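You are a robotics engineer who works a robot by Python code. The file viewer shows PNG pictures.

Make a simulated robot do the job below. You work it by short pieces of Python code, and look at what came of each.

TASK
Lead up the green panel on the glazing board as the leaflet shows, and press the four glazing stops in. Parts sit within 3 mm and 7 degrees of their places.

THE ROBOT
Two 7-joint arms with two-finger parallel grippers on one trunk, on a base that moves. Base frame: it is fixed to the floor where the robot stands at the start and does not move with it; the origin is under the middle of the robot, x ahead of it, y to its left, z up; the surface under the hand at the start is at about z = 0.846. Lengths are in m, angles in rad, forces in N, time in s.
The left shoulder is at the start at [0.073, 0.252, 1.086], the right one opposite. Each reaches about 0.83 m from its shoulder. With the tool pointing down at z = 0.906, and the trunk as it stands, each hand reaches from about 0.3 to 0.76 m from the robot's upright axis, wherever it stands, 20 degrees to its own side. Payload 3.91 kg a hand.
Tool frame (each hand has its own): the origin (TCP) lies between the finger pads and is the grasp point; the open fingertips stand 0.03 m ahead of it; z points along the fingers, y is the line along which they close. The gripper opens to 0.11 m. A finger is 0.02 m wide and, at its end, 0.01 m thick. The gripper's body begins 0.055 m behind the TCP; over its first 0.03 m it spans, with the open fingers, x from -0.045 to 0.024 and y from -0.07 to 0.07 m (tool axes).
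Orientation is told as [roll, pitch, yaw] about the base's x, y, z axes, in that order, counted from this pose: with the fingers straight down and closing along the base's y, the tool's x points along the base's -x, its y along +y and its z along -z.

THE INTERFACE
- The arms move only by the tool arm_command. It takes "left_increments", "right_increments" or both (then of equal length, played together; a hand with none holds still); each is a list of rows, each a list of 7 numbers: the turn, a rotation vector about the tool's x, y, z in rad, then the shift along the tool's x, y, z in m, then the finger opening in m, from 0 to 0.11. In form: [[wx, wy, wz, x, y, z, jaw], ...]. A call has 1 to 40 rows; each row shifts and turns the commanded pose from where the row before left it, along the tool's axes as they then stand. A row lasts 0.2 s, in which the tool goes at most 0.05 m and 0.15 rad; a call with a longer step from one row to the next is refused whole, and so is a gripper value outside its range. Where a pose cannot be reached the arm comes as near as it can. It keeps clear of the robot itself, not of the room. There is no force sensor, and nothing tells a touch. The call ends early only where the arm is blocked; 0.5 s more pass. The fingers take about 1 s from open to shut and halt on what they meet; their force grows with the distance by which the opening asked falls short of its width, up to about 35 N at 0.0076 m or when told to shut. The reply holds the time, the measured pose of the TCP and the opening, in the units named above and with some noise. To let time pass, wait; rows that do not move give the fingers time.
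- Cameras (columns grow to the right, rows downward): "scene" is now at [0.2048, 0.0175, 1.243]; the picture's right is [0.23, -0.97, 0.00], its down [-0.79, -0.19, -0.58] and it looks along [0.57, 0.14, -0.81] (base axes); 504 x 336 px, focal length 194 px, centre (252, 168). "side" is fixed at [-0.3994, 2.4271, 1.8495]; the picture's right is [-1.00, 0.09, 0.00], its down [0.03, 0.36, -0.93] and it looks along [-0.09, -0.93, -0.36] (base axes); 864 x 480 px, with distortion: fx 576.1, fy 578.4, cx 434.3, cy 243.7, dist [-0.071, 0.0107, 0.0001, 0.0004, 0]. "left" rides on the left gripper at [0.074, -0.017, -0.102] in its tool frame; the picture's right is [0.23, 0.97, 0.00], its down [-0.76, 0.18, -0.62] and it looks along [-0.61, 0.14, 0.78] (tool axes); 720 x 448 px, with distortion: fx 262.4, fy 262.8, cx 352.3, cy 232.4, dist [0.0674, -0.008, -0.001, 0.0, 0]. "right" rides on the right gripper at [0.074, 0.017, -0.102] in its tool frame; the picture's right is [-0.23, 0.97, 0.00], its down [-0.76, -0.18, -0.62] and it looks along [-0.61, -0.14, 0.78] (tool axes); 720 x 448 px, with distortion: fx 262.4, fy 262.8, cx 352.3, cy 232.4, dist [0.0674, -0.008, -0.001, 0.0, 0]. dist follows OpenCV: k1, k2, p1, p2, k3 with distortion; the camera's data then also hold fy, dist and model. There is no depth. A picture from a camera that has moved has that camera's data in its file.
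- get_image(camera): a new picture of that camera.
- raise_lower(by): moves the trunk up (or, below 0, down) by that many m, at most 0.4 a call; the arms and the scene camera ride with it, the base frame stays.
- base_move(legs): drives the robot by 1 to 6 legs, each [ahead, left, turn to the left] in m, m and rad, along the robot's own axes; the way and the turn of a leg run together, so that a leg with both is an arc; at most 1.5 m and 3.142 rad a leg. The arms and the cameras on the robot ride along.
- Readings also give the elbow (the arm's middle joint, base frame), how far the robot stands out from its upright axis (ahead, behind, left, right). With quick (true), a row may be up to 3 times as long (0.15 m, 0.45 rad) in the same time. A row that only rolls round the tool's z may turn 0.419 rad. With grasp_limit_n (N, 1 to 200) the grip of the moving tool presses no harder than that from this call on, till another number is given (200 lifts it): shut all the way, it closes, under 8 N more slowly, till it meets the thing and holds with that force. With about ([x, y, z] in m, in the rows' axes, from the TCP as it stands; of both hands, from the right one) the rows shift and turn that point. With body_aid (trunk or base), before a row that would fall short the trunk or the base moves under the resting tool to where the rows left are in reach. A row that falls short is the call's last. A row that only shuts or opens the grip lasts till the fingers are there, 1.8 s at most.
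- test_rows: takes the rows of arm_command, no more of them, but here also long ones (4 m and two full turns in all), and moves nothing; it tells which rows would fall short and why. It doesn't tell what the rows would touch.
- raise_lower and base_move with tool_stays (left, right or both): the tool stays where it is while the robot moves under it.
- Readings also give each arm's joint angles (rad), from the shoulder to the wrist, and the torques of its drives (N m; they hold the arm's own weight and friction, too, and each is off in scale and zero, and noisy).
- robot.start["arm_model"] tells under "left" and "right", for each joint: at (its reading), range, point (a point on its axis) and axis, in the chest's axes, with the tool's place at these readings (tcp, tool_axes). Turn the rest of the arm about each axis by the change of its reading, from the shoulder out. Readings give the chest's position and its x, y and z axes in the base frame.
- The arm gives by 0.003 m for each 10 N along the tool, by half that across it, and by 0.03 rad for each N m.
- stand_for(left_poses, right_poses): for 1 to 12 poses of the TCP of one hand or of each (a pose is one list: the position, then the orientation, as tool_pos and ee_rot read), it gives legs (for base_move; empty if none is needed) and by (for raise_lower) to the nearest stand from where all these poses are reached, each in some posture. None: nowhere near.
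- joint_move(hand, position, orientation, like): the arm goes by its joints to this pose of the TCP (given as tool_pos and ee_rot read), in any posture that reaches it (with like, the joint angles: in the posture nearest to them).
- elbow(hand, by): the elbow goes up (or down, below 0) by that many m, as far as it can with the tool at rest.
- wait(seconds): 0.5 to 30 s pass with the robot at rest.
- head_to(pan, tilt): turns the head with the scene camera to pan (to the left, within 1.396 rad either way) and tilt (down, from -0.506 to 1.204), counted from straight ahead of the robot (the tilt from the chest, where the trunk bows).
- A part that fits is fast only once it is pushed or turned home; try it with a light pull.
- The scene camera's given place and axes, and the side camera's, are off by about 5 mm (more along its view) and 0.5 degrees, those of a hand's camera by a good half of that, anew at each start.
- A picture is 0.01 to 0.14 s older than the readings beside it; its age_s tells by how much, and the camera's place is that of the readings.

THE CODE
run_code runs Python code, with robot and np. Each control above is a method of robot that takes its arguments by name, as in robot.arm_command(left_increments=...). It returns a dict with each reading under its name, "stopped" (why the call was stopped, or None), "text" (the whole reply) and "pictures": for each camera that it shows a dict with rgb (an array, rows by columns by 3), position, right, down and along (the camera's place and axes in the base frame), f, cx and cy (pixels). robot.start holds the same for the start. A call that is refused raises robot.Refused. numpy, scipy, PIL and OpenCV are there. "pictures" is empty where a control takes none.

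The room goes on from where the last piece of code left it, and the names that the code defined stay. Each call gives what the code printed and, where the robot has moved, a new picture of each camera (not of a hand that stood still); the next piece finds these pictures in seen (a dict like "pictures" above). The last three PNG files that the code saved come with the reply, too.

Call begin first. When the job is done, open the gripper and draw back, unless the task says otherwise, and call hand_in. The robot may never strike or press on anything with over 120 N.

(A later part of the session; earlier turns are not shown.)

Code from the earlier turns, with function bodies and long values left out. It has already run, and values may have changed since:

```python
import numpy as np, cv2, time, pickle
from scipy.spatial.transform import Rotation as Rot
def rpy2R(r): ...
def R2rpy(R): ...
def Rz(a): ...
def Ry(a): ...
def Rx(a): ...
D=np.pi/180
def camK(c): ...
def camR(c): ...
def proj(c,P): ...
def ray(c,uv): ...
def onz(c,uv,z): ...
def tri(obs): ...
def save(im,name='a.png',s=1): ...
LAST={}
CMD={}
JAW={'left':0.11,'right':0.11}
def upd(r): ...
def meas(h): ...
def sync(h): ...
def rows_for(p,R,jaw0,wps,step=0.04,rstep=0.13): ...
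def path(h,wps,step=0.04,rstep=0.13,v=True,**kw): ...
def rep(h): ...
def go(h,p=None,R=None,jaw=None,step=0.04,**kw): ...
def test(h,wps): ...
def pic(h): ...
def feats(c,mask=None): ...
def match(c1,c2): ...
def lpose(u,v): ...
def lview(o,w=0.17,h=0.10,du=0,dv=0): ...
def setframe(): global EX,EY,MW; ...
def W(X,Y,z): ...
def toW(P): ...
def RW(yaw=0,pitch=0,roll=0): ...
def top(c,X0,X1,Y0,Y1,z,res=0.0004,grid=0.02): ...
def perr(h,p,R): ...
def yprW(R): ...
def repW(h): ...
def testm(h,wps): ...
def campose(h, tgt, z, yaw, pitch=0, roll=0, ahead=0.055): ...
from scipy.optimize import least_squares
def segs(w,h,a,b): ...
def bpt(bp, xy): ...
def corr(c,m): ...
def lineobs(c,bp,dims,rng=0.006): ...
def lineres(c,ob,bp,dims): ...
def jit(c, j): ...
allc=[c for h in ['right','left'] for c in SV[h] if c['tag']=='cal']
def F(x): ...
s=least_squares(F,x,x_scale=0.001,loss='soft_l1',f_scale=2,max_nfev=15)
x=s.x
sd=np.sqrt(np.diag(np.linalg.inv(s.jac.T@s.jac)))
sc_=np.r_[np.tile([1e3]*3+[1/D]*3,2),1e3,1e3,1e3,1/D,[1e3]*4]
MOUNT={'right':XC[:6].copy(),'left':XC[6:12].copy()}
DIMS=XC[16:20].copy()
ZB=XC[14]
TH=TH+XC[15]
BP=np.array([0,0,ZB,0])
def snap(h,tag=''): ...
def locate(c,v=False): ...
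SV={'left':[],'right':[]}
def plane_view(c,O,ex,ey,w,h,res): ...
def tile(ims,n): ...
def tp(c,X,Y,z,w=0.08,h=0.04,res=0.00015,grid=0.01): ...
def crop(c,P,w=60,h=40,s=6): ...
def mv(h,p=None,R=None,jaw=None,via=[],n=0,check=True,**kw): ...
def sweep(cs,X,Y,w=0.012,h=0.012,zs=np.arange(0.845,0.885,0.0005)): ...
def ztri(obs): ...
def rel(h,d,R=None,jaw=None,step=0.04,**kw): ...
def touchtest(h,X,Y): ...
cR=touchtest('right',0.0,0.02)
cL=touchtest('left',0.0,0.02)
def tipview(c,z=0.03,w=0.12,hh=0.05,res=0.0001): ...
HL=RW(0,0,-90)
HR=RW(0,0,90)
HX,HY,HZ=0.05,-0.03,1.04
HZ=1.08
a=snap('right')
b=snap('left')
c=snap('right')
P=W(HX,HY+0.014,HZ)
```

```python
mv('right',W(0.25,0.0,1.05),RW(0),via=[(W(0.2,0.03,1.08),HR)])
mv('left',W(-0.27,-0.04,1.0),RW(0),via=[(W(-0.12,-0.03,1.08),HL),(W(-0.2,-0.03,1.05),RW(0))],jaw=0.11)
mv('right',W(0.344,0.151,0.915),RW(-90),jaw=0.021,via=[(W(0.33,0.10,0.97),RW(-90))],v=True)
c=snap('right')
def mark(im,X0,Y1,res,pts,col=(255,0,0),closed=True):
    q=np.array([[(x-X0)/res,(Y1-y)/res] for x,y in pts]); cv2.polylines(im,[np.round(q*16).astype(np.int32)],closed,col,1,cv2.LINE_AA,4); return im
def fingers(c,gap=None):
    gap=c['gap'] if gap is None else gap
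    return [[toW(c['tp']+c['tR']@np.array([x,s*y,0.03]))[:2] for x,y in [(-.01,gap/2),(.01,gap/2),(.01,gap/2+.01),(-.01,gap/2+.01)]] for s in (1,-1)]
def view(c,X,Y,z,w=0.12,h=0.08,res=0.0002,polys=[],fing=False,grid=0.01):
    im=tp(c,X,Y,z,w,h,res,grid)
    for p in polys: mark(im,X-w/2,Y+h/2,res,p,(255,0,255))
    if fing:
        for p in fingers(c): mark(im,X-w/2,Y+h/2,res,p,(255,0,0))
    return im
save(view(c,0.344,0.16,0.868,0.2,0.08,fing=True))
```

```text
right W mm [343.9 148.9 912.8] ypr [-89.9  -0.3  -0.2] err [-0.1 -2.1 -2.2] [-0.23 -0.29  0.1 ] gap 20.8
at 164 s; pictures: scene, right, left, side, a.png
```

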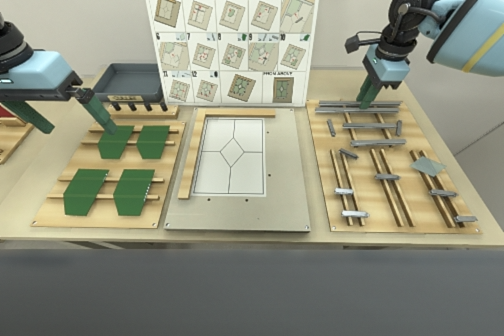

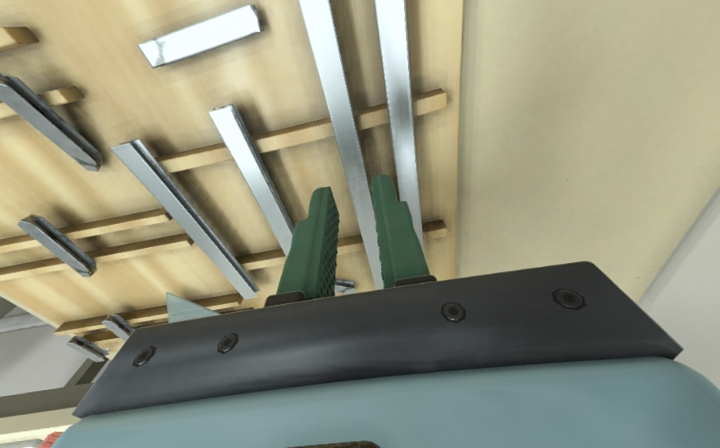

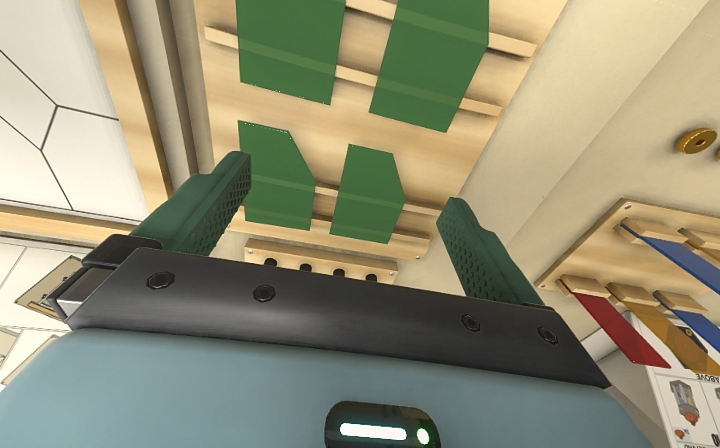

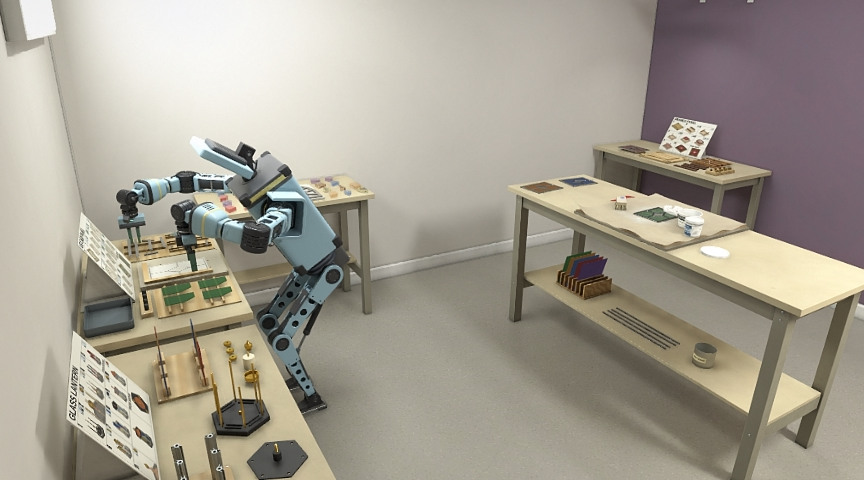

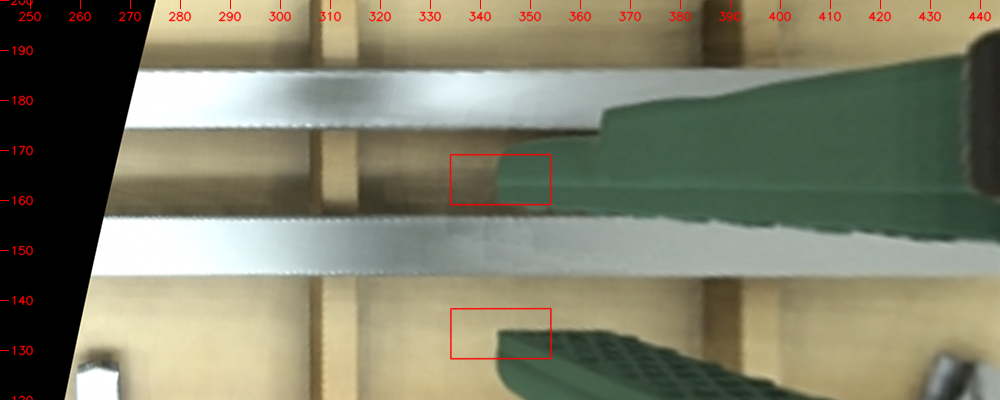

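```python
def grip(h,F=15):
    r=upd(robot.arm_command(**{h+'_increments':[[0,0,0,0,0,0,0.0]]},grasp_limit_n=F)); JAW[h]=0.0
    r=upd(robot.arm_command(**{h+'_increments':[[0,0,0,0,0,0,0.0]]*2})); print('grip gap %.1f'%(LAST[h+'_finger_gap']*1e3),r['stopped'])
def jaw(h,g):
    r=upd(robot.arm_command(**{h+'_increments':[[0,0,0,0,0,0,float(g)]]})); JAW[h]=float(g)
mv('right',W(0.344,0.151,0.902),step=0.015,v=True)
mv('right',W(0.344,0.151,0.888),step=0.01,v=True)
grip('right',15); repW('right')
c0=snap('right')
rel('right',(0,0,25),step=0.01); repW('right')
c=snap('right')
def hview(c,z=0.022,w=0.10,hh=0.12,res=0.0002,x0=0.025):
    """view in the tool frame on the plane z; picture right = -y, down = +x (as seen from above at yaw 0)"""
    R=c['tR']; im=plane_view(c,c['tp']+R@np.array([x0-hh/2,w/2,z]),-R[:,1],R[:,0],w,hh,res).copy()
    for x in np.arange(-0.1,0.12,0.01):
        v=int(round((x-x0+hh/2)/res)); cv2.line(im,(0,v),(8,v),(255,0,0),1); cv2.putText(im,'%d'%round(x*1e3),(10,v+4),0,0.38,(255,0,0),1,cv2.LINE_AA)
    for y in np.arange(-0.1,0.1,0.01):
        u=int(round((w/2-y)/res)); cv2.line(im,(u,0),(u,8),(255,0,0),1); cv2.putText(im,'%d'%round(y*1e3),(u-8,20),0,0.38,(255,0,0),1,cv2.LINE_AA)
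    return im
save(tile([hview(c0,0.02,0.06),hview(c,0.02,0.06)],2))
```

```text
right W mm [344.8 152.3 902.6] ypr [-89.8  -0.3  -0.2] err [0.8 1.3 0.6] [-0.23 -0.29  0.21] gap 20.8
right W mm [342.6 150.6 888.1] ypr [-90.3   0.3   0.3] err [-1.4 -0.4  0.1] [ 0.29  0.34 -0.3 ] gap 20.8
grip gap 11.4 None
right W mm [342.5 150.6 888.4] ypr [-90.3   0.3   0.3] err [-1.5 -0.4  0.4] [ 0.29  0.34 -0.3 ] gap 11.4
right W mm [342.1 151.2 912.6] ypr [-90.3   0.3   0.3] err [-1.9  0.2 -0.4] [ 0.29  0.34 -0.3 ] gap 11.4
at 167 s; pictures: scene, right, side, a.png
```

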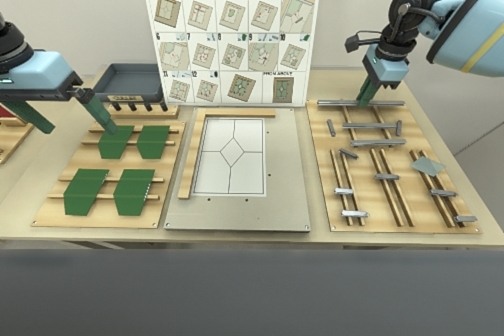

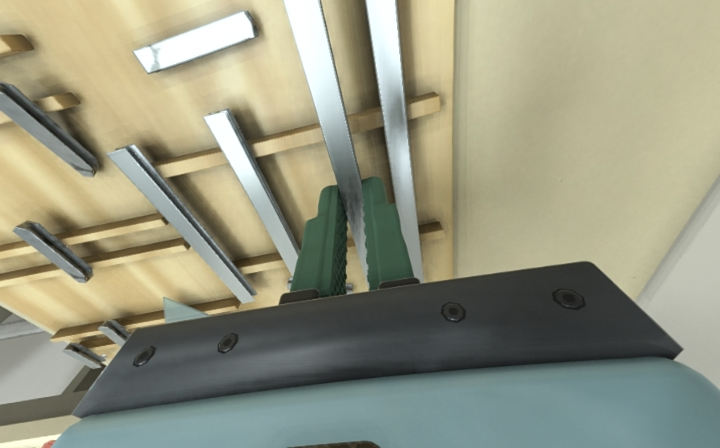

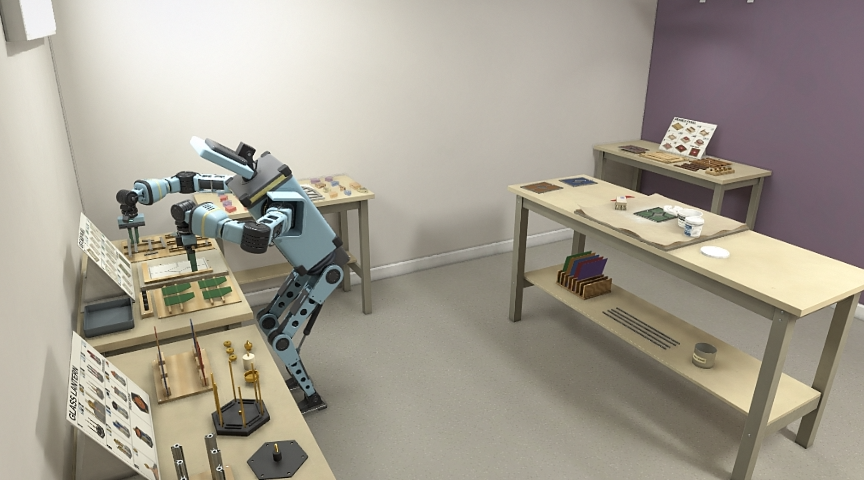

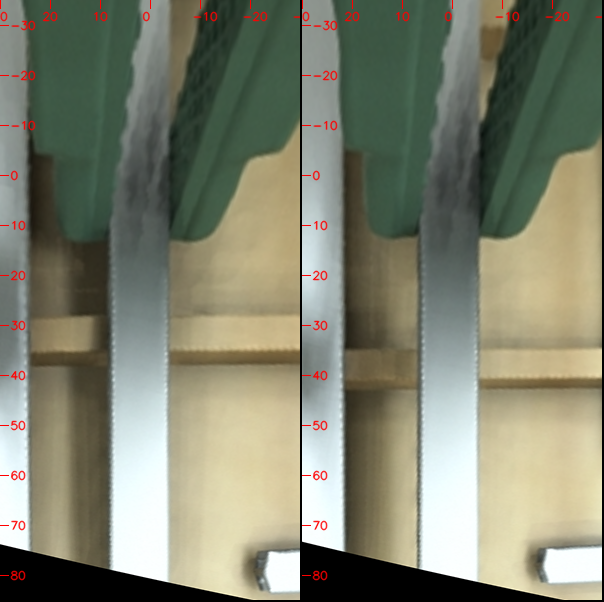

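```python
print(np.array([q['tR'].T@(q['position']-q['tp'])*1e3 for q in SV['right'][-5:]]))
mv('right',W(-0.056,-0.001,0.905),RW(0),via=[(W(0.344,0.12,0.93),RW(-90)),(W(0.30,-0.01,0.93),RW(-90)),(W(0.15,-0.02,0.93),RW(0)),(W(-0.056,-0.01,0.93),RW(0))],step=0.025,rstep=0.1,v=True)
c=locate(snap('right'),True)
save(tile([view(c,-0.04,0.03,ZB,0.14,0.24,0.0003,fing=True),hview(c,0.02,0.06)],2))
```

```text
[[  74.6635   14.1441 -101.2078]
 [  72.2808   15.952   -99.6816]
 [  72.3068   16.0436  -98.7953]
 [  72.5835   17.4529  -98.6366]
 [  72.2298   16.001   -99.546 ]]
right W mm [-54.7  -0.4 904.5] ypr [-0.3 -0.1  0.1] err [ 1.3  0.6 -0.5] [ 0.06  0.11 -0.35] gap 11.4
locate n 95 d [-0.49 -0.48 -0.81] [-0.03  0.01 -0.01] rms 0.03
at 175 s; pictures: scene, right, side, a.png
```

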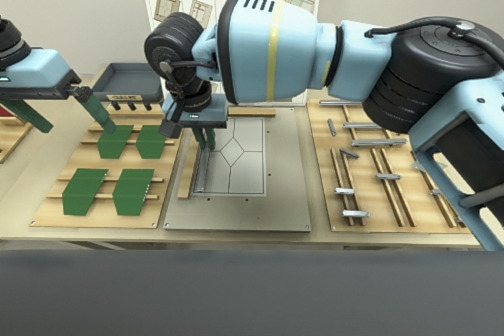

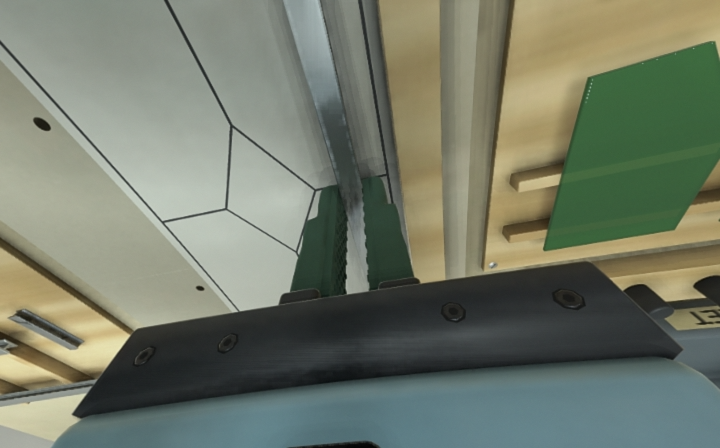

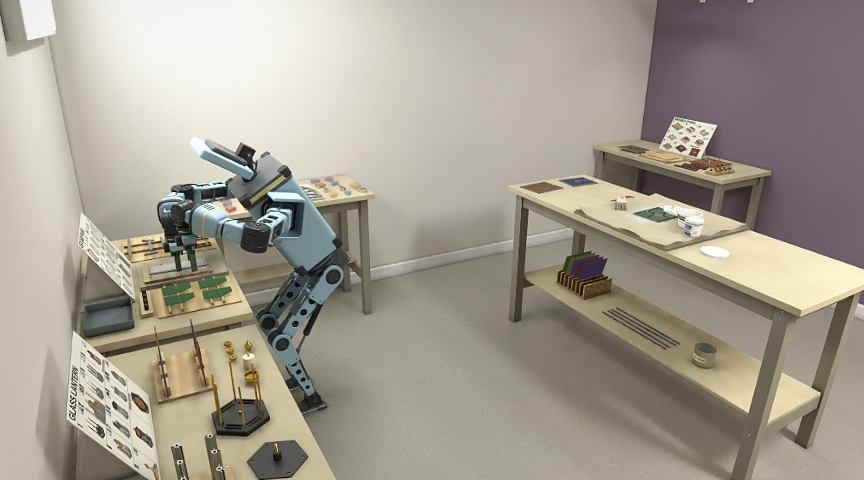

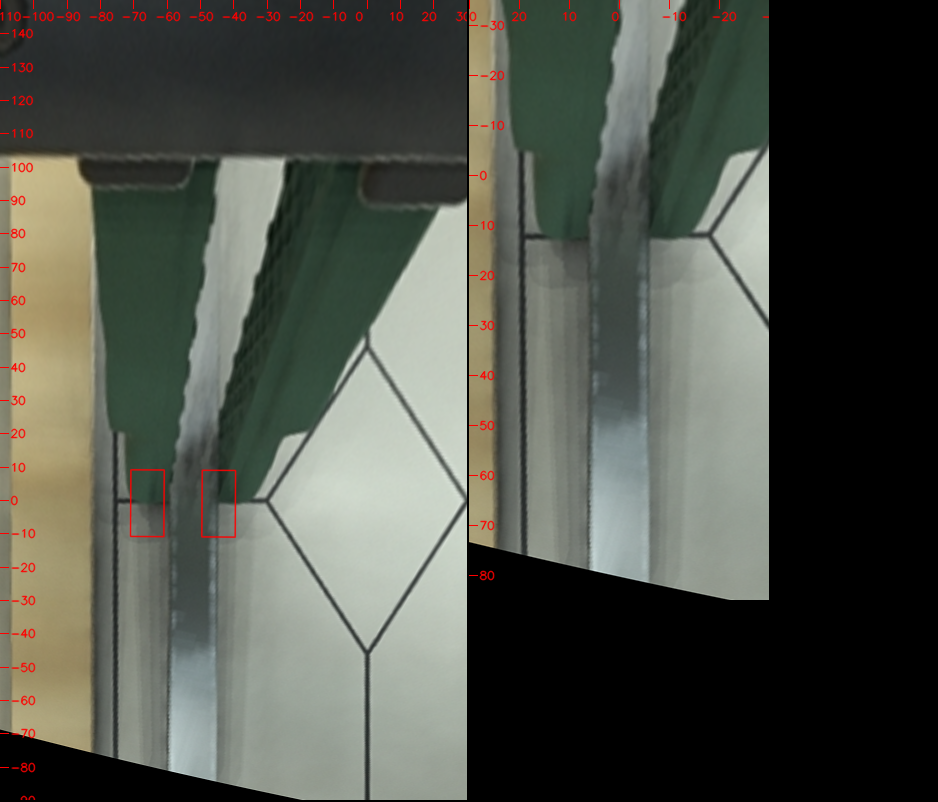

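```python
OFF={}; RC={}
for h in SV:
    raw=[corr(q,MOUNT[h]) for q in allc if q['h']==h]+SV[h]
    o=np.array([q['tR'].T@(q['position']-q['tp']) for q in raw]); OFF[h]=o.mean(0)
    Rs=Rot.from_matrix([camR(q)@q['tR'] for q in raw]); RC[h]=Rs.mean().as_matrix()
    print(h,len(o),OFF[h]*1e3,o.std(0)*1e3,(Rs*Rs.mean().inv()).as_rotvec().std(0)/D)
E=[]
for q in SV['right'][:20]:
    q2=locate(q); t=q2['position']-q2['tR']@OFF['right']; tc=q['position']-q['tR']@OFF['right']
    E.append(np.r_[(t-q['cmd'][0])@MW,(q['tp']-t)@MW,(tc-t)@MW]*1e3)
print(np.round(E,2))
```

```text
left 23 [  74.6632  -17.2191 -104.0672] [1.1638 0.9493 0.8374] [0.0661 0.0683 0.0704]
right 59 [ 73.0968  15.5897 -98.9713] [0.7119 0.8075 0.8018] [0.0669 0.0765 0.0728]
[[ 3.68 -0.79  0.6   0.27 -0.29  0.3   0.16  0.61  0.59]
 [ 3.89 -0.81  0.68  0.19 -0.22  0.22  0.04  0.59  0.61]
 [ 3.   -0.81  0.72  0.17 -0.26  0.28  0.02  0.55  0.57]
 [ 3.04 -0.62  0.79 -1.27  0.38  0.01 -0.42  0.98  0.6 ]
 [ 2.03 -0.68  0.79 -1.39  0.39 -0.09 -0.45  0.95  0.61]
 [ 2.06 -0.69  0.87  0.09  0.07  0.53 -0.45 -0.27  0.42]
 [ 2.18 -0.9   0.82 -0.7   1.22 -0.42 -1.36  0.07  0.97]
 [ 1.85 -1.06  0.68 -1.    0.88  1.42 -0.42  0.61  0.31]
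 [ 1.88  0.53  1.04 -0.73 -0.53 -0.24 -0.95 -0.13 -0.55]
 [ 1.91  0.4   0.87  0.14 -0.05  0.53  0.03  0.09  0.62]
 [ 1.79 -0.12  0.66  0.78 -0.36  0.54 -1.57  0.28  0.33]
 [ 1.85 -0.03  0.72 -0.45  0.38  1.18  0.47 -0.37  1.17]
 [ 1.48 -0.01  0.61 -0.82  0.89  0.59  0.5  -0.46  0.28]
 [ 1.65  0.15  0.11  0.43  1.    0.39  0.25  0.73  0.18]
 [ 1.5  -0.23 -0.25 -0.15 -0.06 -0.25 -0.4   0.88  0.58]
 [ 1.82 -1.48 -0.02  0.12  1.05 -1.28  0.04  0.48 -1.11]
 [ 2.19 -2.33  0.36  0.86  0.09 -0.46 -0.28  0.32  0.17]
 [ 1.58 -1.44  0.55 -1.31  0.42  0.05 -0.22  0.34 -0.91]
 [ 2.41 -1.77  0.51 -0.49 -0.43  0.69 -0.31 -0.09  0.33]
 [ 2.32 -1.61  1.11 -0.65  1.29  1.49  0.04  0.89  1.43]]
at 175 s; pictures: none, as the robot has not moved
```

```python
def rigid(c,tp_=None,tR_=None):
    h=c['h']; c=dict(c)
    if tp_ is None:
        R2=RC[h].T@camR(c); tR_=Rot.from_matrix([c['tR'],R2.T]).mean().as_matrix()
        tp_=(c['tp']+c['position']-tR_@OFF0[h])/2
    c['tp']=tp_; c['tR']=tR_; c['position']=tp_+tR_@OFF[h]; c['right'],c['down'],c['along']=RC[h]@tR_.T; return c
OFF0={h:OFF[h].copy() for h in OFF}
def snap(h,tag=''):
    c=dict(pic(h)); c['tp'],c['tR']=meas(h); c['cmd']=CMD[h]; c['tag']=tag; c['h']=h; c['gap']=LAST[h+'_finger_gap']; c=rigid(corr(c,MOUNT[h])); SV[h].append(c); SV[h]=SV[h][-60:]; return c
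cR2=rigid(cR,cR['tp'],cR['tR']); cL2=rigid(cL,cL['tp'],cL['tR'])
for q in (cR2,cL2): print(toW(locate(q)['tp'])*1e3)
save(tile([tipview(cR2,hh=0.03),tipview(cL2,hh=0.03)],1))
```

```text
[  1.3743  20.4216 887.4336]
[  1.2967  22.1224 887.5454]
at 175 s; pictures: a.png
```

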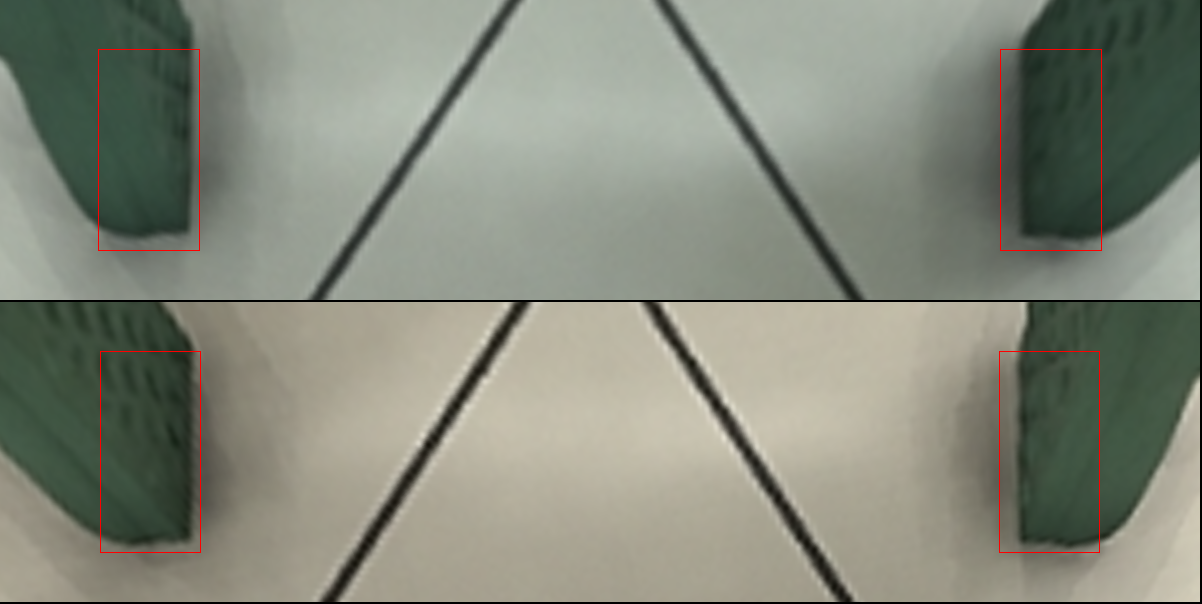

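```python
ZT=0.8878
def fix(h,loc=True,v=False):
    c=snap(h)
    if loc: c=locate(c)
    if v: print(h,'true',np.round(toW(c['tp'])*1e3,1),np.round(yprW(c['tR']),1),'err',np.round((c['tp']-CMD[h][0])@MW*1e3,1),'gap %.1f'%(c['gap']*1e3))
    return c
def servo(h,p,R=None,loc=True,tol=0.0006,n=2,step=0.02,jaw=None,v=True):
    R=CMD[h][1] if R is None else R; p=np.array(p,float)
    for i in range(n+1):
        go(h,p,R,jaw,step=step,v=False); c=fix(h,loc); e=c['tp']-p
        if np.linalg.norm(e)>0.007: print('servo: large error',e@MW*1e3); raise RuntimeError('servo')
        if np.linalg.norm(e)<tol or i==n: break
        g=1.0 if i==0 else 0.7
        dR=Rot.from_matrix(c['tR']@R.T).as_rotvec()
        CMD[h]=(p+g*e,Rot.from_rotvec(dR*0.5).as_matrix()@R)
    if v: print(h,'servo',np.round(toW(c['tp'])*1e3,1),np.round(yprW(c['tR']),1),'err',np.round(e@MW*1e3,1),'it',i,'gap %.1f'%(c['gap']*1e3))
    return c
c=servo('right',W(-0.056,-0.0025,0.896),RW(0))
rel('right',(0,0,-8),step=0.004); c=fix('right',v=True)
jaw('right',0.019); rel('right',(0,0,20),step=0.01)
mv('right',W(-0.05,0.07,0.93),RW(0),jaw=0.11); c1=fix('right')
mv('right',W(-0.05,-0.07,0.93),RW(0)); c2=fix('right')
save(tile([view(c1,-0.06,0.09,ZB+0.0075,0.1,0.08,0.00015),view(c2,-0.06,-0.1,ZB+0.0075,0.1,0.08,0.00015)],2))
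```

```text
right servo [-55.8  -2.1 895.1] [ 0.2 -0.1 -0.1] err [ 0.2  0.4 -0.9] it 2 gap 11.4
right true [-56.7  -2.4 888. ] [ 0.2 -0.  -0. ] err [-0.7  0.1  0. ] gap 11.4
at 181 s; pictures: scene, right, side, a.png
```

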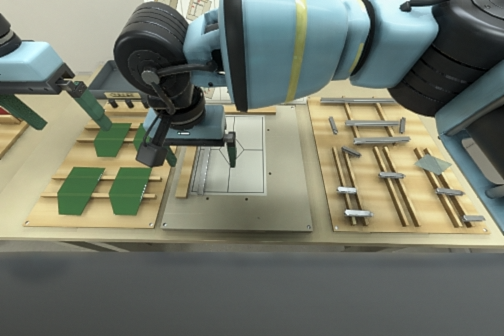

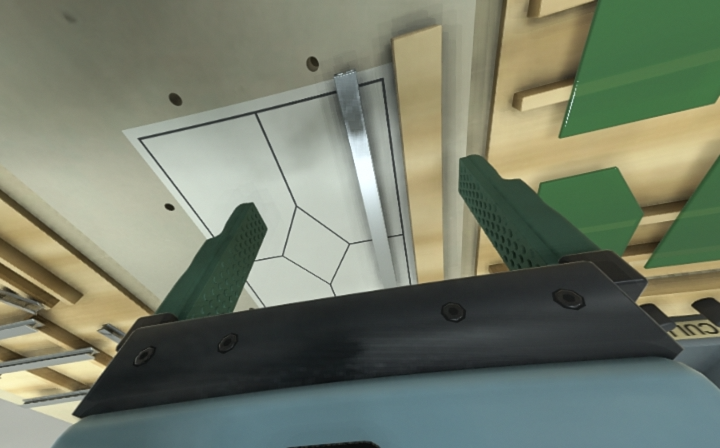

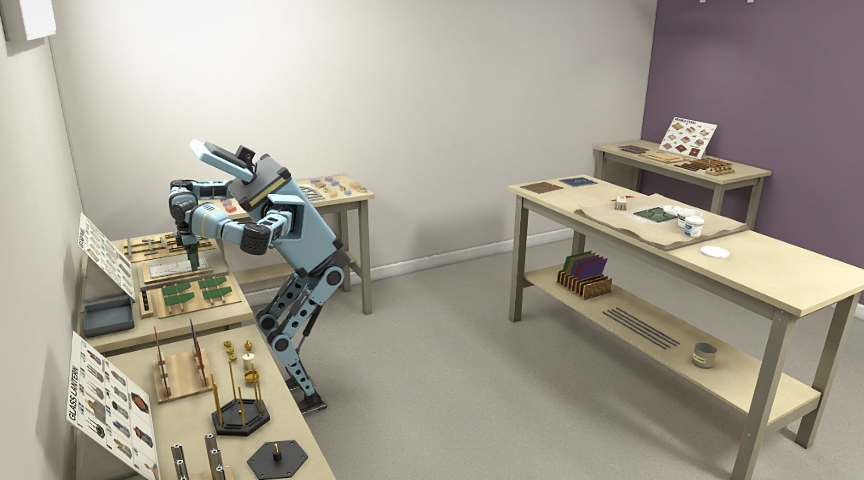

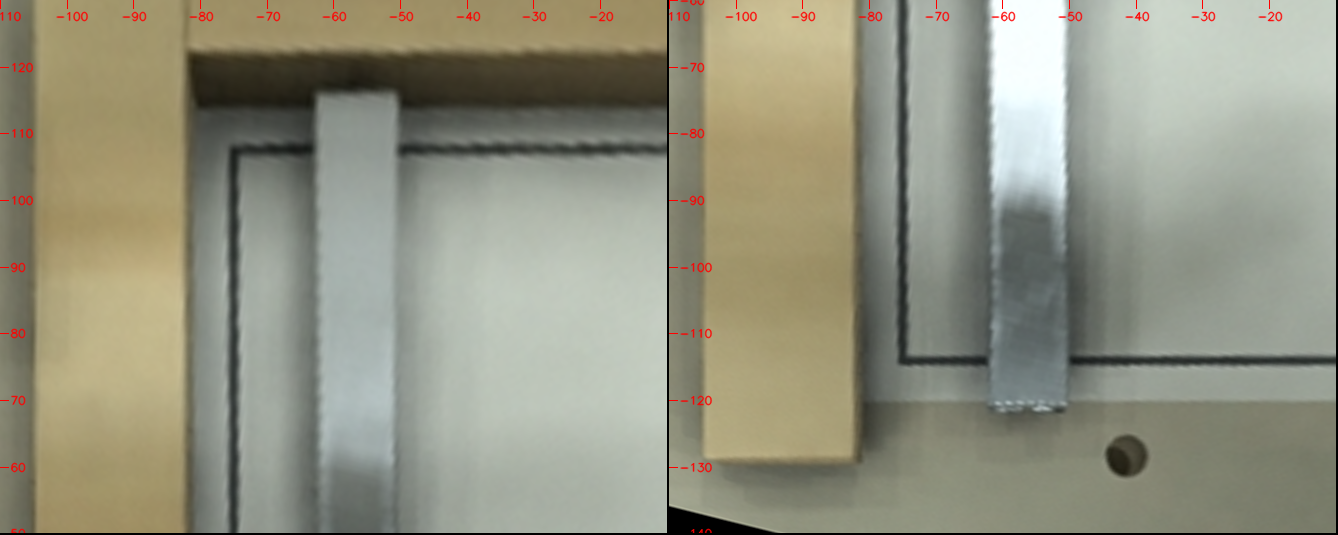

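```python
extra=[]
for X,Y,z in [(-0.11,-0.06,0.95),(-0.11,0.07,0.95),(0.0,0.1,0.95),(0.12,0.08,0.95),(0.13,-0.06,0.95),(0.0,-0.12,0.95),(0.0,-0.08,1.06),(0.01,0.0,0.91),(0.14,0.0,0.97),(-0.12,0.0,0.97)]:
    mv('right',W(X,Y,z),RW(0)) if X>-0.1 else (mv('left',W(-0.36,-0.04,1.02),RW(0)),mv('right',W(X,Y,z),RW(0)))
    extra.append(snap('right'))
mv('right',W(0.1,-0.02,0.97),RW(0))
data=[rigid(corr(q,MOUNT[q['h']])) for q in allc]+extra+[c1,c2][:0]
dobs=[lineobs(locate(q),BP,DIMS,0.003) for q in data]; print([len(o) for o in dobs])
def mk(q,m,j):
    h=q['h']; c=dict(q); tR=Rot.from_rotvec(j[3:]).as_matrix()@q['tR']
    c['position']=q['tp']+j[:3]+tR@(OFF[h]+m[:3]); c['right'],c['down'],c['along']=Rot.from_rotvec(m[3:]).as_matrix()@RC[h]@tR.T; return c
def F(x):
    m={'right':x[:6],'left':x[6:12]}; bp=x[12:16]; dims=x[16:20]; J=x[20:].reshape(-1,6); r=[]
    for c,o,j in zip(data,dobs,J):
        r.append(lineres(mk(c,m[c['h']],j),o[::2],bp,dims)/0.12*(0.075/dims[0]))
    r.append((J/[.0004,.0004,.0004,.0007,.0007,.0007]).ravel()); r.append(x[:12]/np.tile([.004,.004,.005,.006,.006,.006],2))
    return np.concatenate(r)
x=np.r_[np.zeros(12),BP,DIMS,np.zeros(6*len(data))]
s=least_squares(F,x,x_scale=0.001,loss='soft_l1',f_scale=2,max_nfev=12); x=s.x
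sd=np.sqrt(np.diag(np.linalg.inv(s.jac.T@s.jac)))
print(np.round(x[:20]*sc_,2)); print(np.round(sd[:20]*sc_,2)); print(x[20:].reshape(-1,6).std(0)*([1e3]*3+[1/D]*3))
```

```text
right hand would fall short: row 1 (row 1: the arm would meet the robot's body; short by 0.119 m and 0.0 rad; no clear posture reaches the last pose from here; it does with the base 0.071 m ahead and 0.071 to the left; it does with the tool turned by [0.244, -0.105, 0.0] rad about the base axes; with body_aid the robot looks for a place from which the rows are in reach)
Traceback (most recent call last):
  File "code33", line 4, in <module>
    mv('right',W(X,Y,z),RW(0)) if X>-0.1 else (mv('left',W(-0.36,-0.04,1.02),RW(0)),mv('right',W(X,Y,z),RW(0)))
                                                                                    ~~^^^^^^^^^^^^^^^^^^^^^^^^
  File "code21", line 11, in mv
    if not t.startswith('every'): print(t); raise RuntimeError('not in reach')
                                            ^^^^^^^^^^^^^^^^^^^^^^^^^^^^^^^^^^
RuntimeError: not in reach
at 184 s; pictures: scene, right, left, side
```

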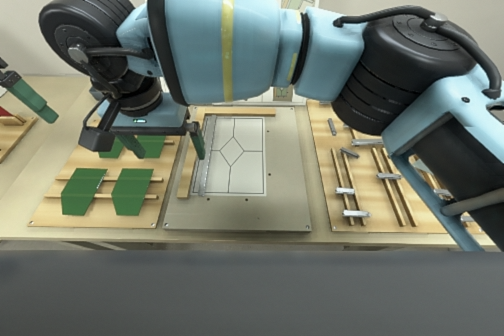

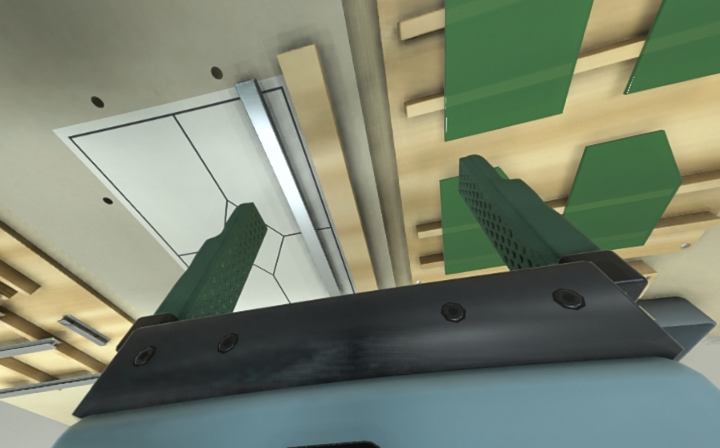

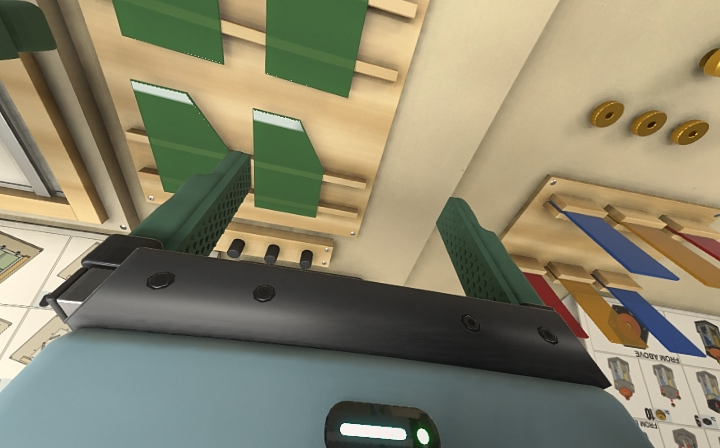

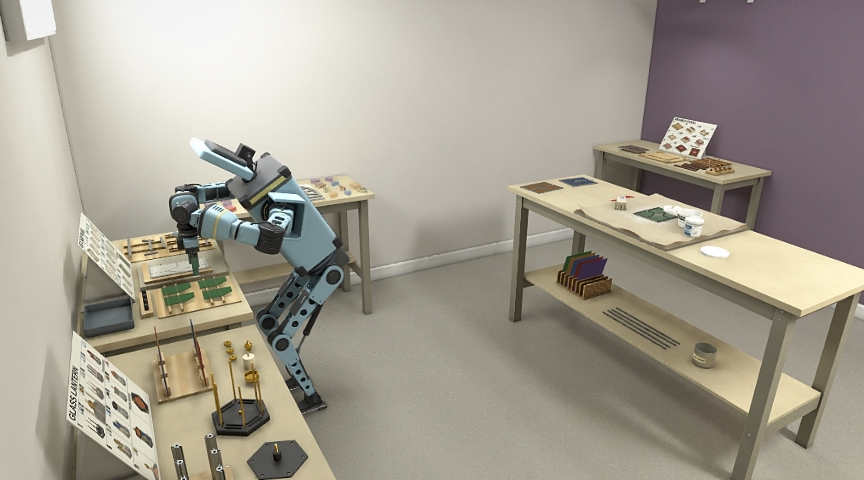

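```python
for X,Y,z in [(-0.03,0.02,0.95),(0.0,0.1,0.95),(0.12,0.08,0.95),(0.13,-0.06,0.95),(0.0,-0.12,0.95),(0.0,-0.08,1.06),(0.01,0.0,0.91),(0.14,0.0,0.97)]:
    try: mv('right',W(X,Y,z),RW(0)); extra.append(snap('right'))
    except RuntimeError as e: print('skip',X,Y)
mv('right',W(0.3,-0.02,0.99),RW(0))
for X,Y,z in [(-0.14,-0.06,0.97),(-0.13,0.07,0.96),(0.0,0.09,0.95),(0.1,0.03,0.95),(0.11,-0.07,0.95),(0.0,-0.08,1.06),(0.01,-0.02,0.91)]:
    try: mv('left',W(X,Y,z),RW(0)); extra.append(snap('left'))
    except RuntimeError as e: print('skip',X,Y)
mv('left',W(-0.3,-0.04,1.0),RW(0),via=[(W(0.0,-0.03,0.97),RW(0))])
data=[rigid(corr(q,MOUNT[q['h']])) for q in allc]+extra
dobs=[lineobs(locate(q),BP,DIMS,0.003) for q in data]; print([len(o) for o in dobs])
def mk(q,m,j):
    h=q['h']; c=dict(q); tR=Rot.from_rotvec(j[3:]).as_matrix()@q['tR']
    c['position']=q['tp']+j[:3]+tR@(OFF[h]+m[:3]); c['right'],c['down'],c['along']=Rot.from_rotvec(m[3:]).as_matrix()@RC[h]@tR.T; return c
def F(x):
    m={'right':x[:6],'left':x[6:12]}; bp=x[12:16]; dims=x[16:20]; J=x[20:].reshape(-1,6); r=[]
    for c,o,j in zip(data,dobs,J):
        r.append(lineres(mk(c,m[c['h']],j),o[::2],bp,dims)/0.12*(0.075/dims[0]))
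    r.append((J/[.0004,.0004,.0004,.0007,.0007,.0007]).ravel()); r.append(x[:12]/np.tile([.004,.004,.005,.006,.006,.006],2))
    return np.concatenate(r)
x=np.r_[np.zeros(12),BP,DIMS,np.zeros(6*len(data))]
s=least_squares(F,x,x_scale=0.001,loss='soft_l1',f_scale=2,max_nfev=12); x=s.x
sd=np.sqrt(np.diag(np.linalg.inv(s.jac.T@s.jac)))
print(np.round(x[:20]*sc_,2)); print(np.round(sd[:20]*sc_,2)); print(x[20:].reshape(-1,6).std(0)*([1e3]*3+[1/D]*3))
```

```text
[171, 170, 156, 155, 162, 193, 210, 178, 163, 196, 184, 192, 173, 174, 185, 192, 201, 217, 185, 186, 180, 167, 143, 147, 94, 73, 129, 144, 186, 135, 130, 126, 81, 97, 124, 134, 179, 125]
[ -0.26  -0.08   0.81  -0.02  -0.02   0.02  -0.28   0.5    0.8   -0.02   0.03   0.01  -0.29  -0.23 858.86   0.03  74.94 111.91  29.91  45.9 ]
[0.16 0.15 0.65 0.01 0.03 0.04 0.16 0.16 0.65 0.01 0.03 0.04 0.1  0.1  0.62 0.05 0.08 0.12 0.03 0.05]
[0.472  0.5644 0.3923 0.012  0.019  0.0286]
at 206 s; pictures: scene, right, left, side
```

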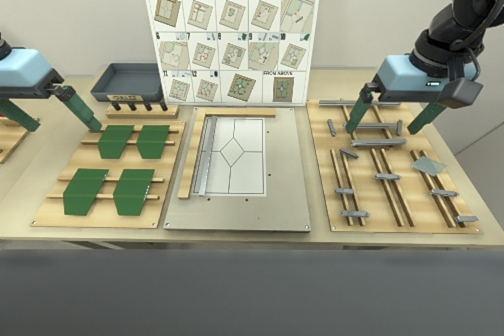

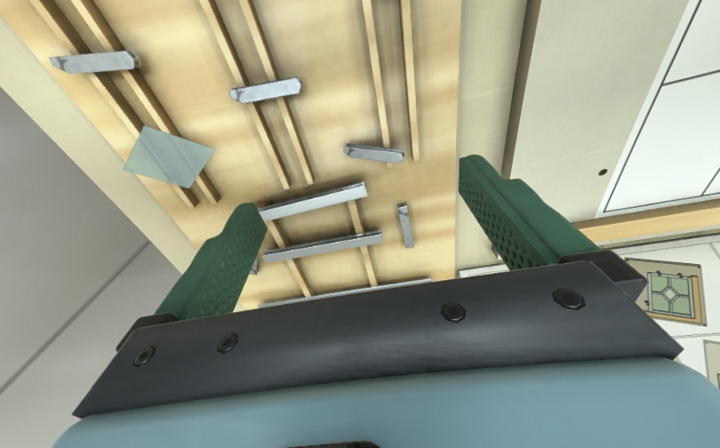

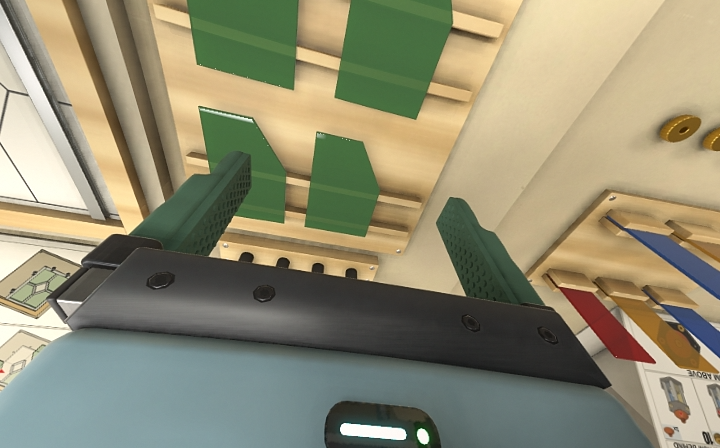

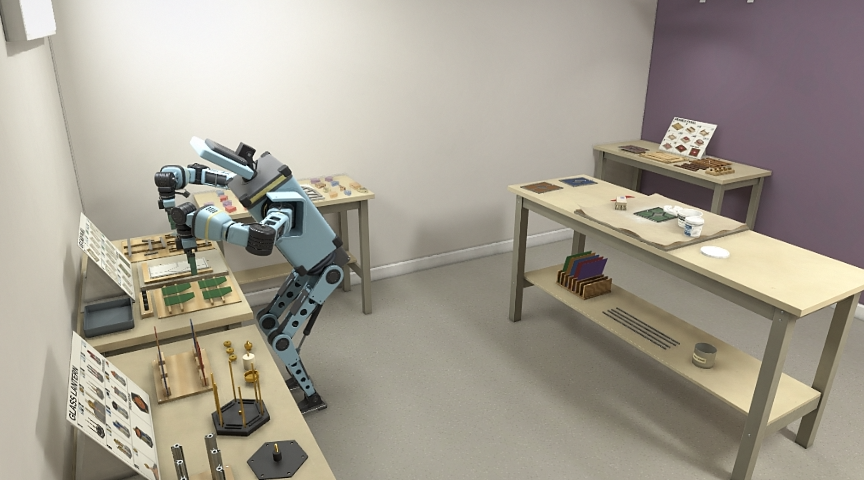

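```python
for h,m in (('right',x[:6]),('left',x[6:12])):
    OFF[h]=OFF[h]+m[:3]
RC0={h:RC[h].copy() for h in RC}
for h,m in (('right',x[:6]),('left',x[6:12])): RC[h]=Rot.from_rotvec(m[3:]).as_matrix()@RC[h]
def rigid(c,tp_=None,tR_=None):
    h=c['h']; c=dict(c)
    if tp_ is None:
        R2=RC0[h].T@camR(c); tR_=Rot.from_matrix([c['tR'],R2.T]).mean().as_matrix()
        tp_=(c['tp']+c['position']-tR_@OFF0[h])/2
    c['tp']=tp_; c['tR']=tR_; c['position']=tp_+tR_@OFF[h]; c['right'],c['down'],c['along']=RC[h]@tR_.T; return c
BO=W(x[12],x[13],0); TH=TH+x[15]; setframe(); ZB=x[14]; BP=np.array([0,0,ZB,0]); DIMS=np.array([0.075,0.112,0.030,0.046])
re=lambda q: locate(rigid(q,q['tp'],q['tR']))
print([toW(re(q)['tp'])*1e3 for q in (cR2,cL2)])
data=[re(q) for q in data]
# holes
def hole(c,X,Y,z=None,r=0.006):
    z=ZB if z is None else z
    im=top(c,X-r,X+r,Y-r,Y+r,z,0.0001,0).astype(float); g=im.mean(2); bg=np.median(np.r_[g[0],g[-1],g[:,0],g[:,-1]])
    rim=np.r_[g[0],g[-1],g[:,0],g[:,-1]]
    if rim.min()<0.75*bg or bg<70: return None
    m=(g<0.72*bg)
    if not 1500<m.sum()<5000: return None
    v,u=np.nonzero(m); return X-r+u.mean()*1e-4,Y+r-v.mean()*1e-4,2*np.sqrt(m.sum()/np.pi)*1e-4
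HOLES=[]
for X,Y in [(-0.041,-0.127),(0.039,-0.127),(0.09,-0.064),(0.09,0.065)]:
    o=np.array([q for q in [hole(c,X,Y) for c in data] if q is not None]); print(len(o),np.median(o,0)*1e3,o.std(0)*1e3); HOLES.append(np.median(o,0)[:2])
c1=re(c1); c2=re(c2)
q=[d for d in data[22:] if d['h']=='right']
ims=[view(q[4],-0.06,-0.11,ZB+0.0075,0.08,0.05,0.00015),view(q[0],-0.06,-0.11,ZB+0.0075,0.08,0.05,0.00015),view(q[5],-0.06,-0.11,ZB+0.0075,0.08,0.05,0.00015),view(c1,-0.06,0.11,ZB+0.0075,0.08,0.05,0.00015),view(q[2],-0.06,0.11,ZB+0.0075,0.08,0.05,0.00015),view(q[3],-0.06,0.11,ZB+0.0075,0.08,0.05,0.00015)]
print([np.round(toW(k['position'])*1e3) for k in (q[4],q[0],q[5],c1,q[2],q[3])])
save(tile(ims,3))
```

```text
[array([  1.4266,  20.5024, 888.0423]), array([  1.5753,  22.1615, 888.13  ])]
12 [ -40.0391 -126.8565    6.5319] [0.0493 0.0905 0.0552]
14 [  39.9647 -126.8205    6.4796] [0.0764 0.0344 0.0956]
24 [ 89.7867 -64.9255   6.5451] [0.0635 0.0755 0.0982]
24 [89.8024 65.0227  6.5339] [0.0573 0.0775 0.0523]
[array([ 114., -134., 1049.]), array([-125., -134., 1048.]), array([ -12., -192., 1047.]), array([ -65.,   -2., 1030.]), array([ -16.,   25., 1049.]), array([ 105.,   10., 1050.])]
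at 206 s; pictures: a.png
```

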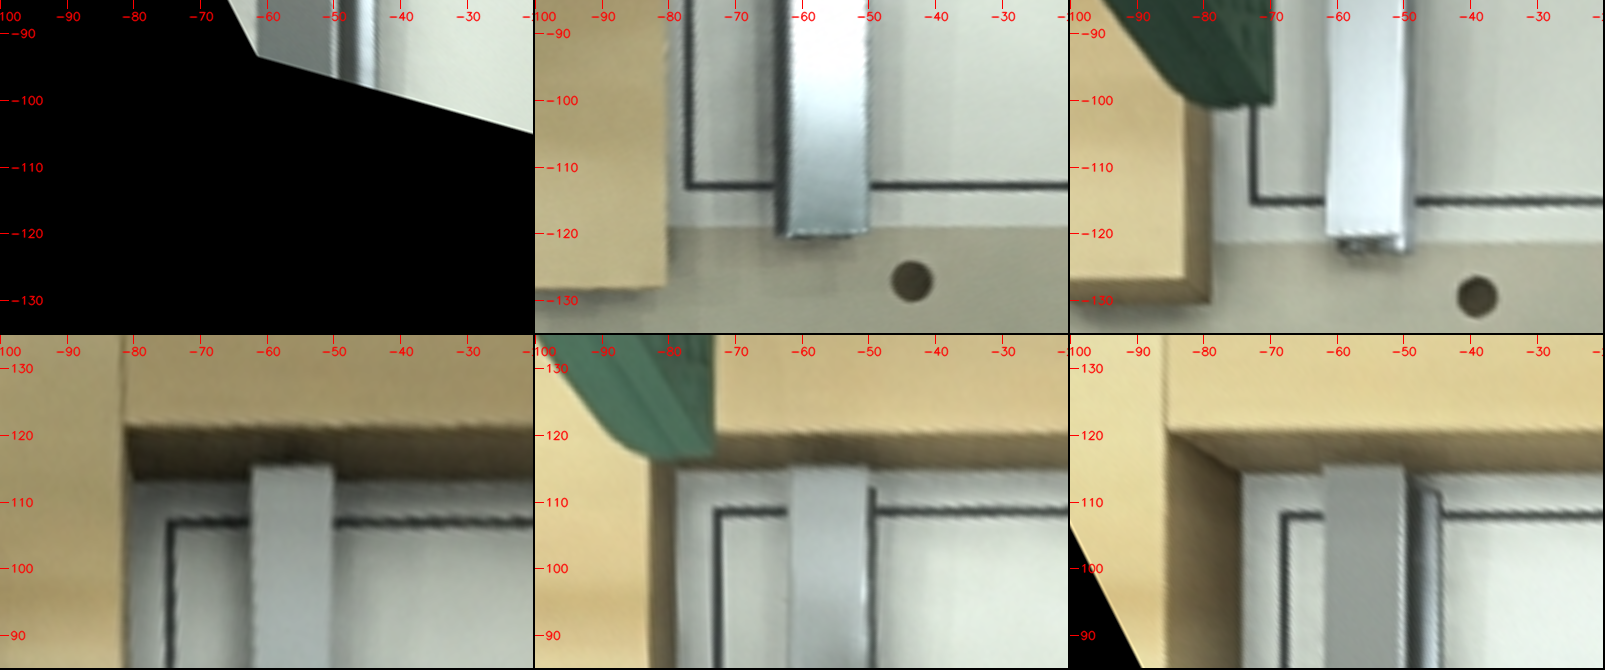

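```python
ZT=0.8885
def Wm(X,Y,dz): return W(X*1e-3,Y*1e-3,ZT+dz*1e-3)   # X,Y in mm, dz = fingertip height over the board in mm
def st(h,loc=True,lab=''):
    c=fix(h,loc); p=toW(c['tp'])*1e3; e=(c['tp']-CMD[h][0])@MW*1e3
    print(lab,h,'tip (%.1f %.1f %.1f)'%(p[0],p[1],p[2]-ZT*1e3),'lag (%.1f %.1f %.1f)'%tuple(e),'ypr',np.round(yprW(c['tR']),1),'gap %.1f'%(c['gap']*1e3)); return c
def slide(h,X,Y,dz=None,R=None,sp=2.0,loc=True,lab=''):
    p=Wm(X,Y,0); p[2]=CMD[h][0][2] if dz is None else ZT+dz*1e-3
    go(h,p,R,step=sp*1e-3,v=False); return st(h,loc,lab)
def ready(h,X,Y,yaw,gap,dz=1.0,hover=16,loc=True,via=[]):
    """go to a hover over (X,Y), then down to fingertip height dz"""
    R=RW(yaw); mv(h,Wm(X,Y,hover+4),R,jaw=gap,via=via)
    servo(h,Wm(X,Y,hover),R,loc,tol=0.0008,n=1,v=False)
    go(h,Wm(X,Y,dz+2.5),step=0.006,v=False); c=fix(h,loc); e=c['tp']-CMD[h][0]
    if np.linalg.norm(e)>0.003: print('ready: off',e@MW*1e3); raise RuntimeError('ready')
    CMD[h]=(c['tp'],CMD[h][1]); go(h,Wm(X,Y,dz),step=0.003,v=False); return st(h,loc,'ready')
def up(h,back=(0,0),dz=20):
    p=CMD[h][0]+MW@np.array([back[0],back[1],0])*1e-3
    path(h,[(p,None,None,0.003),(p+[0,0,dz*1e-3],None,None,0.012)],v=False)
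ready('right',-56,-137,0,0.0,dz=1.2,via=[(Wm(50,-100,60),RW(0))])
slide('right',-56,-130); c=slide('right',-56,-127.3,sp=1)
up('right',(0,-4),25)
ready('right',-34,0,-90,0.10,dz=1.2,via=[(Wm(0,-50,40),RW(-45))])
slide('right',-56,0); c2=slide('right',-60.3,0,sp=1)
up('right',(5,0),25)
mv('right',Wm(-30,0,45),RW(-90),jaw=0.11); c3=fix('right')
save(tile([view(c,-0.06,-0.11,ZB+0.0075,0.08,0.08,0.0002,fing=True),view(c2,-0.06,0.0,ZB+0.0075,0.08,0.26,0.0003,fing=True),view(c3,-0.06,0.0,ZB+0.0075,0.08,0.26,0.0003)],3))
```

```text
ready: off [-3.8468  0.3882  6.5145]
Traceback (most recent call last):
  File "code36", line 20, in <module>
    ready('right',-56,-137,0,0.0,dz=1.2,via=[(Wm(50,-100,60),RW(0))])
    ~~~~~^^^^^^^^^^^^^^^^^^^^^^^^^^^^^^^^^^^^^^^^^^^^^^^^^^^^^^^^^^^^
  File "code36", line 15, in ready
    if np.linalg.norm(e)>0.003: print('ready: off',e@MW*1e3); raise RuntimeError('ready')
                                                              ^^^^^^^^^^^^^^^^^^^^^^^^^^^
RuntimeError: ready
at 212 s; pictures: scene, right, side
```

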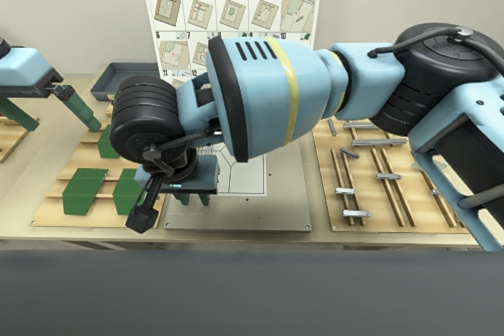

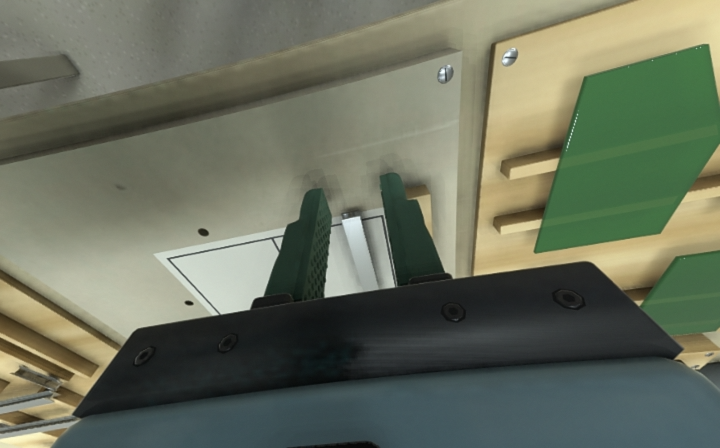

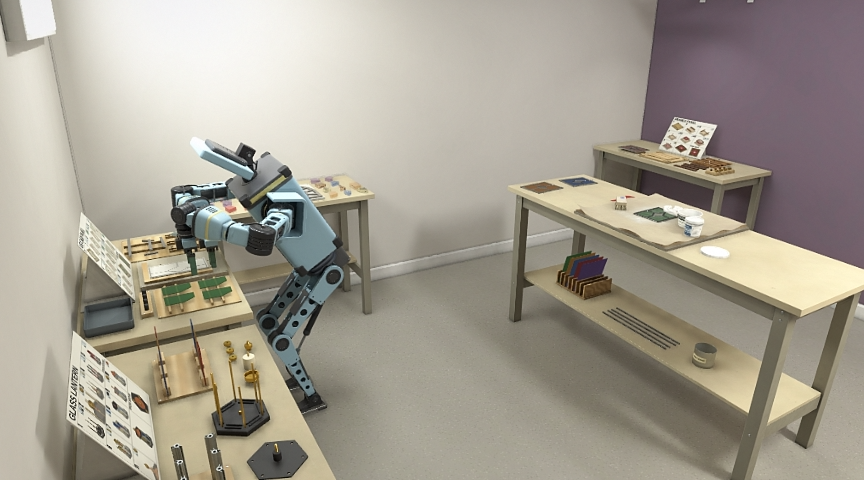

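```python
print(LAST['right_finger_gap'])
go('right',CMD['right'][0]+[0,0,0.022],jaw=0.03,step=0.008); 
def jaw(h,g,F=None):
    kw={} if F is None else {'grasp_limit_n':F}
    for i in range(4):
        r=upd(robot.arm_command(**{h+'_increments':[[0,0,0,0,0,0,float(g)]]},**kw)); JAW[h]=float(g)
        if abs(LAST[h+'_finger_gap']-g)<0.0012: return
    print('jaw not there',LAST[h+'_finger_gap']); raise RuntimeError('jaw')
def ready(h,X,Y,yaw,gap,dz=1.0,hover=16,loc=True,via=[]):
    R=RW(yaw); mv(h,Wm(X,Y,hover+4),R,via=via); jaw(h,gap)
    servo(h,Wm(X,Y,hover),R,loc,tol=0.0008,n=1,v=False)
    go(h,Wm(X,Y,dz+2.5),step=0.006,v=False); c=fix(h,loc); e=c['tp']-CMD[h][0]
    if np.linalg.norm(e)>0.003: print('ready: off',e@MW*1e3); rel(h,(0,0,12)); raise RuntimeError('ready')
    CMD[h]=(c['tp'],CMD[h][1]); go(h,Wm(X,Y,dz),step=0.003,v=False); return st(h,loc,'ready')
t0=LAST['t']; jaw('right',0.0); print(LAST['t']-t0,LAST['right_finger_gap'])
c=st('right'); save(view(c,-0.06,-0.12,ZB+0.0075,0.1,0.08,0.0002,fing=True))
```

```text
0.0323
right at [0.3261 0.122  0.9139] rpy [-0.1 -0.1 23.4] err mm [ 0.3  0.3 -0.3] deg [-0.06 -0.15  0.02] gap 0.0301
1.5 0.0003
 right tip (-56.6 -137.4 25.1) lag (-0.6 -0.4 -0.6) ypr [ 0.1 -0.1 -0.1] gap 0.3
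at 216 s; pictures: scene, right, side, a.png
```

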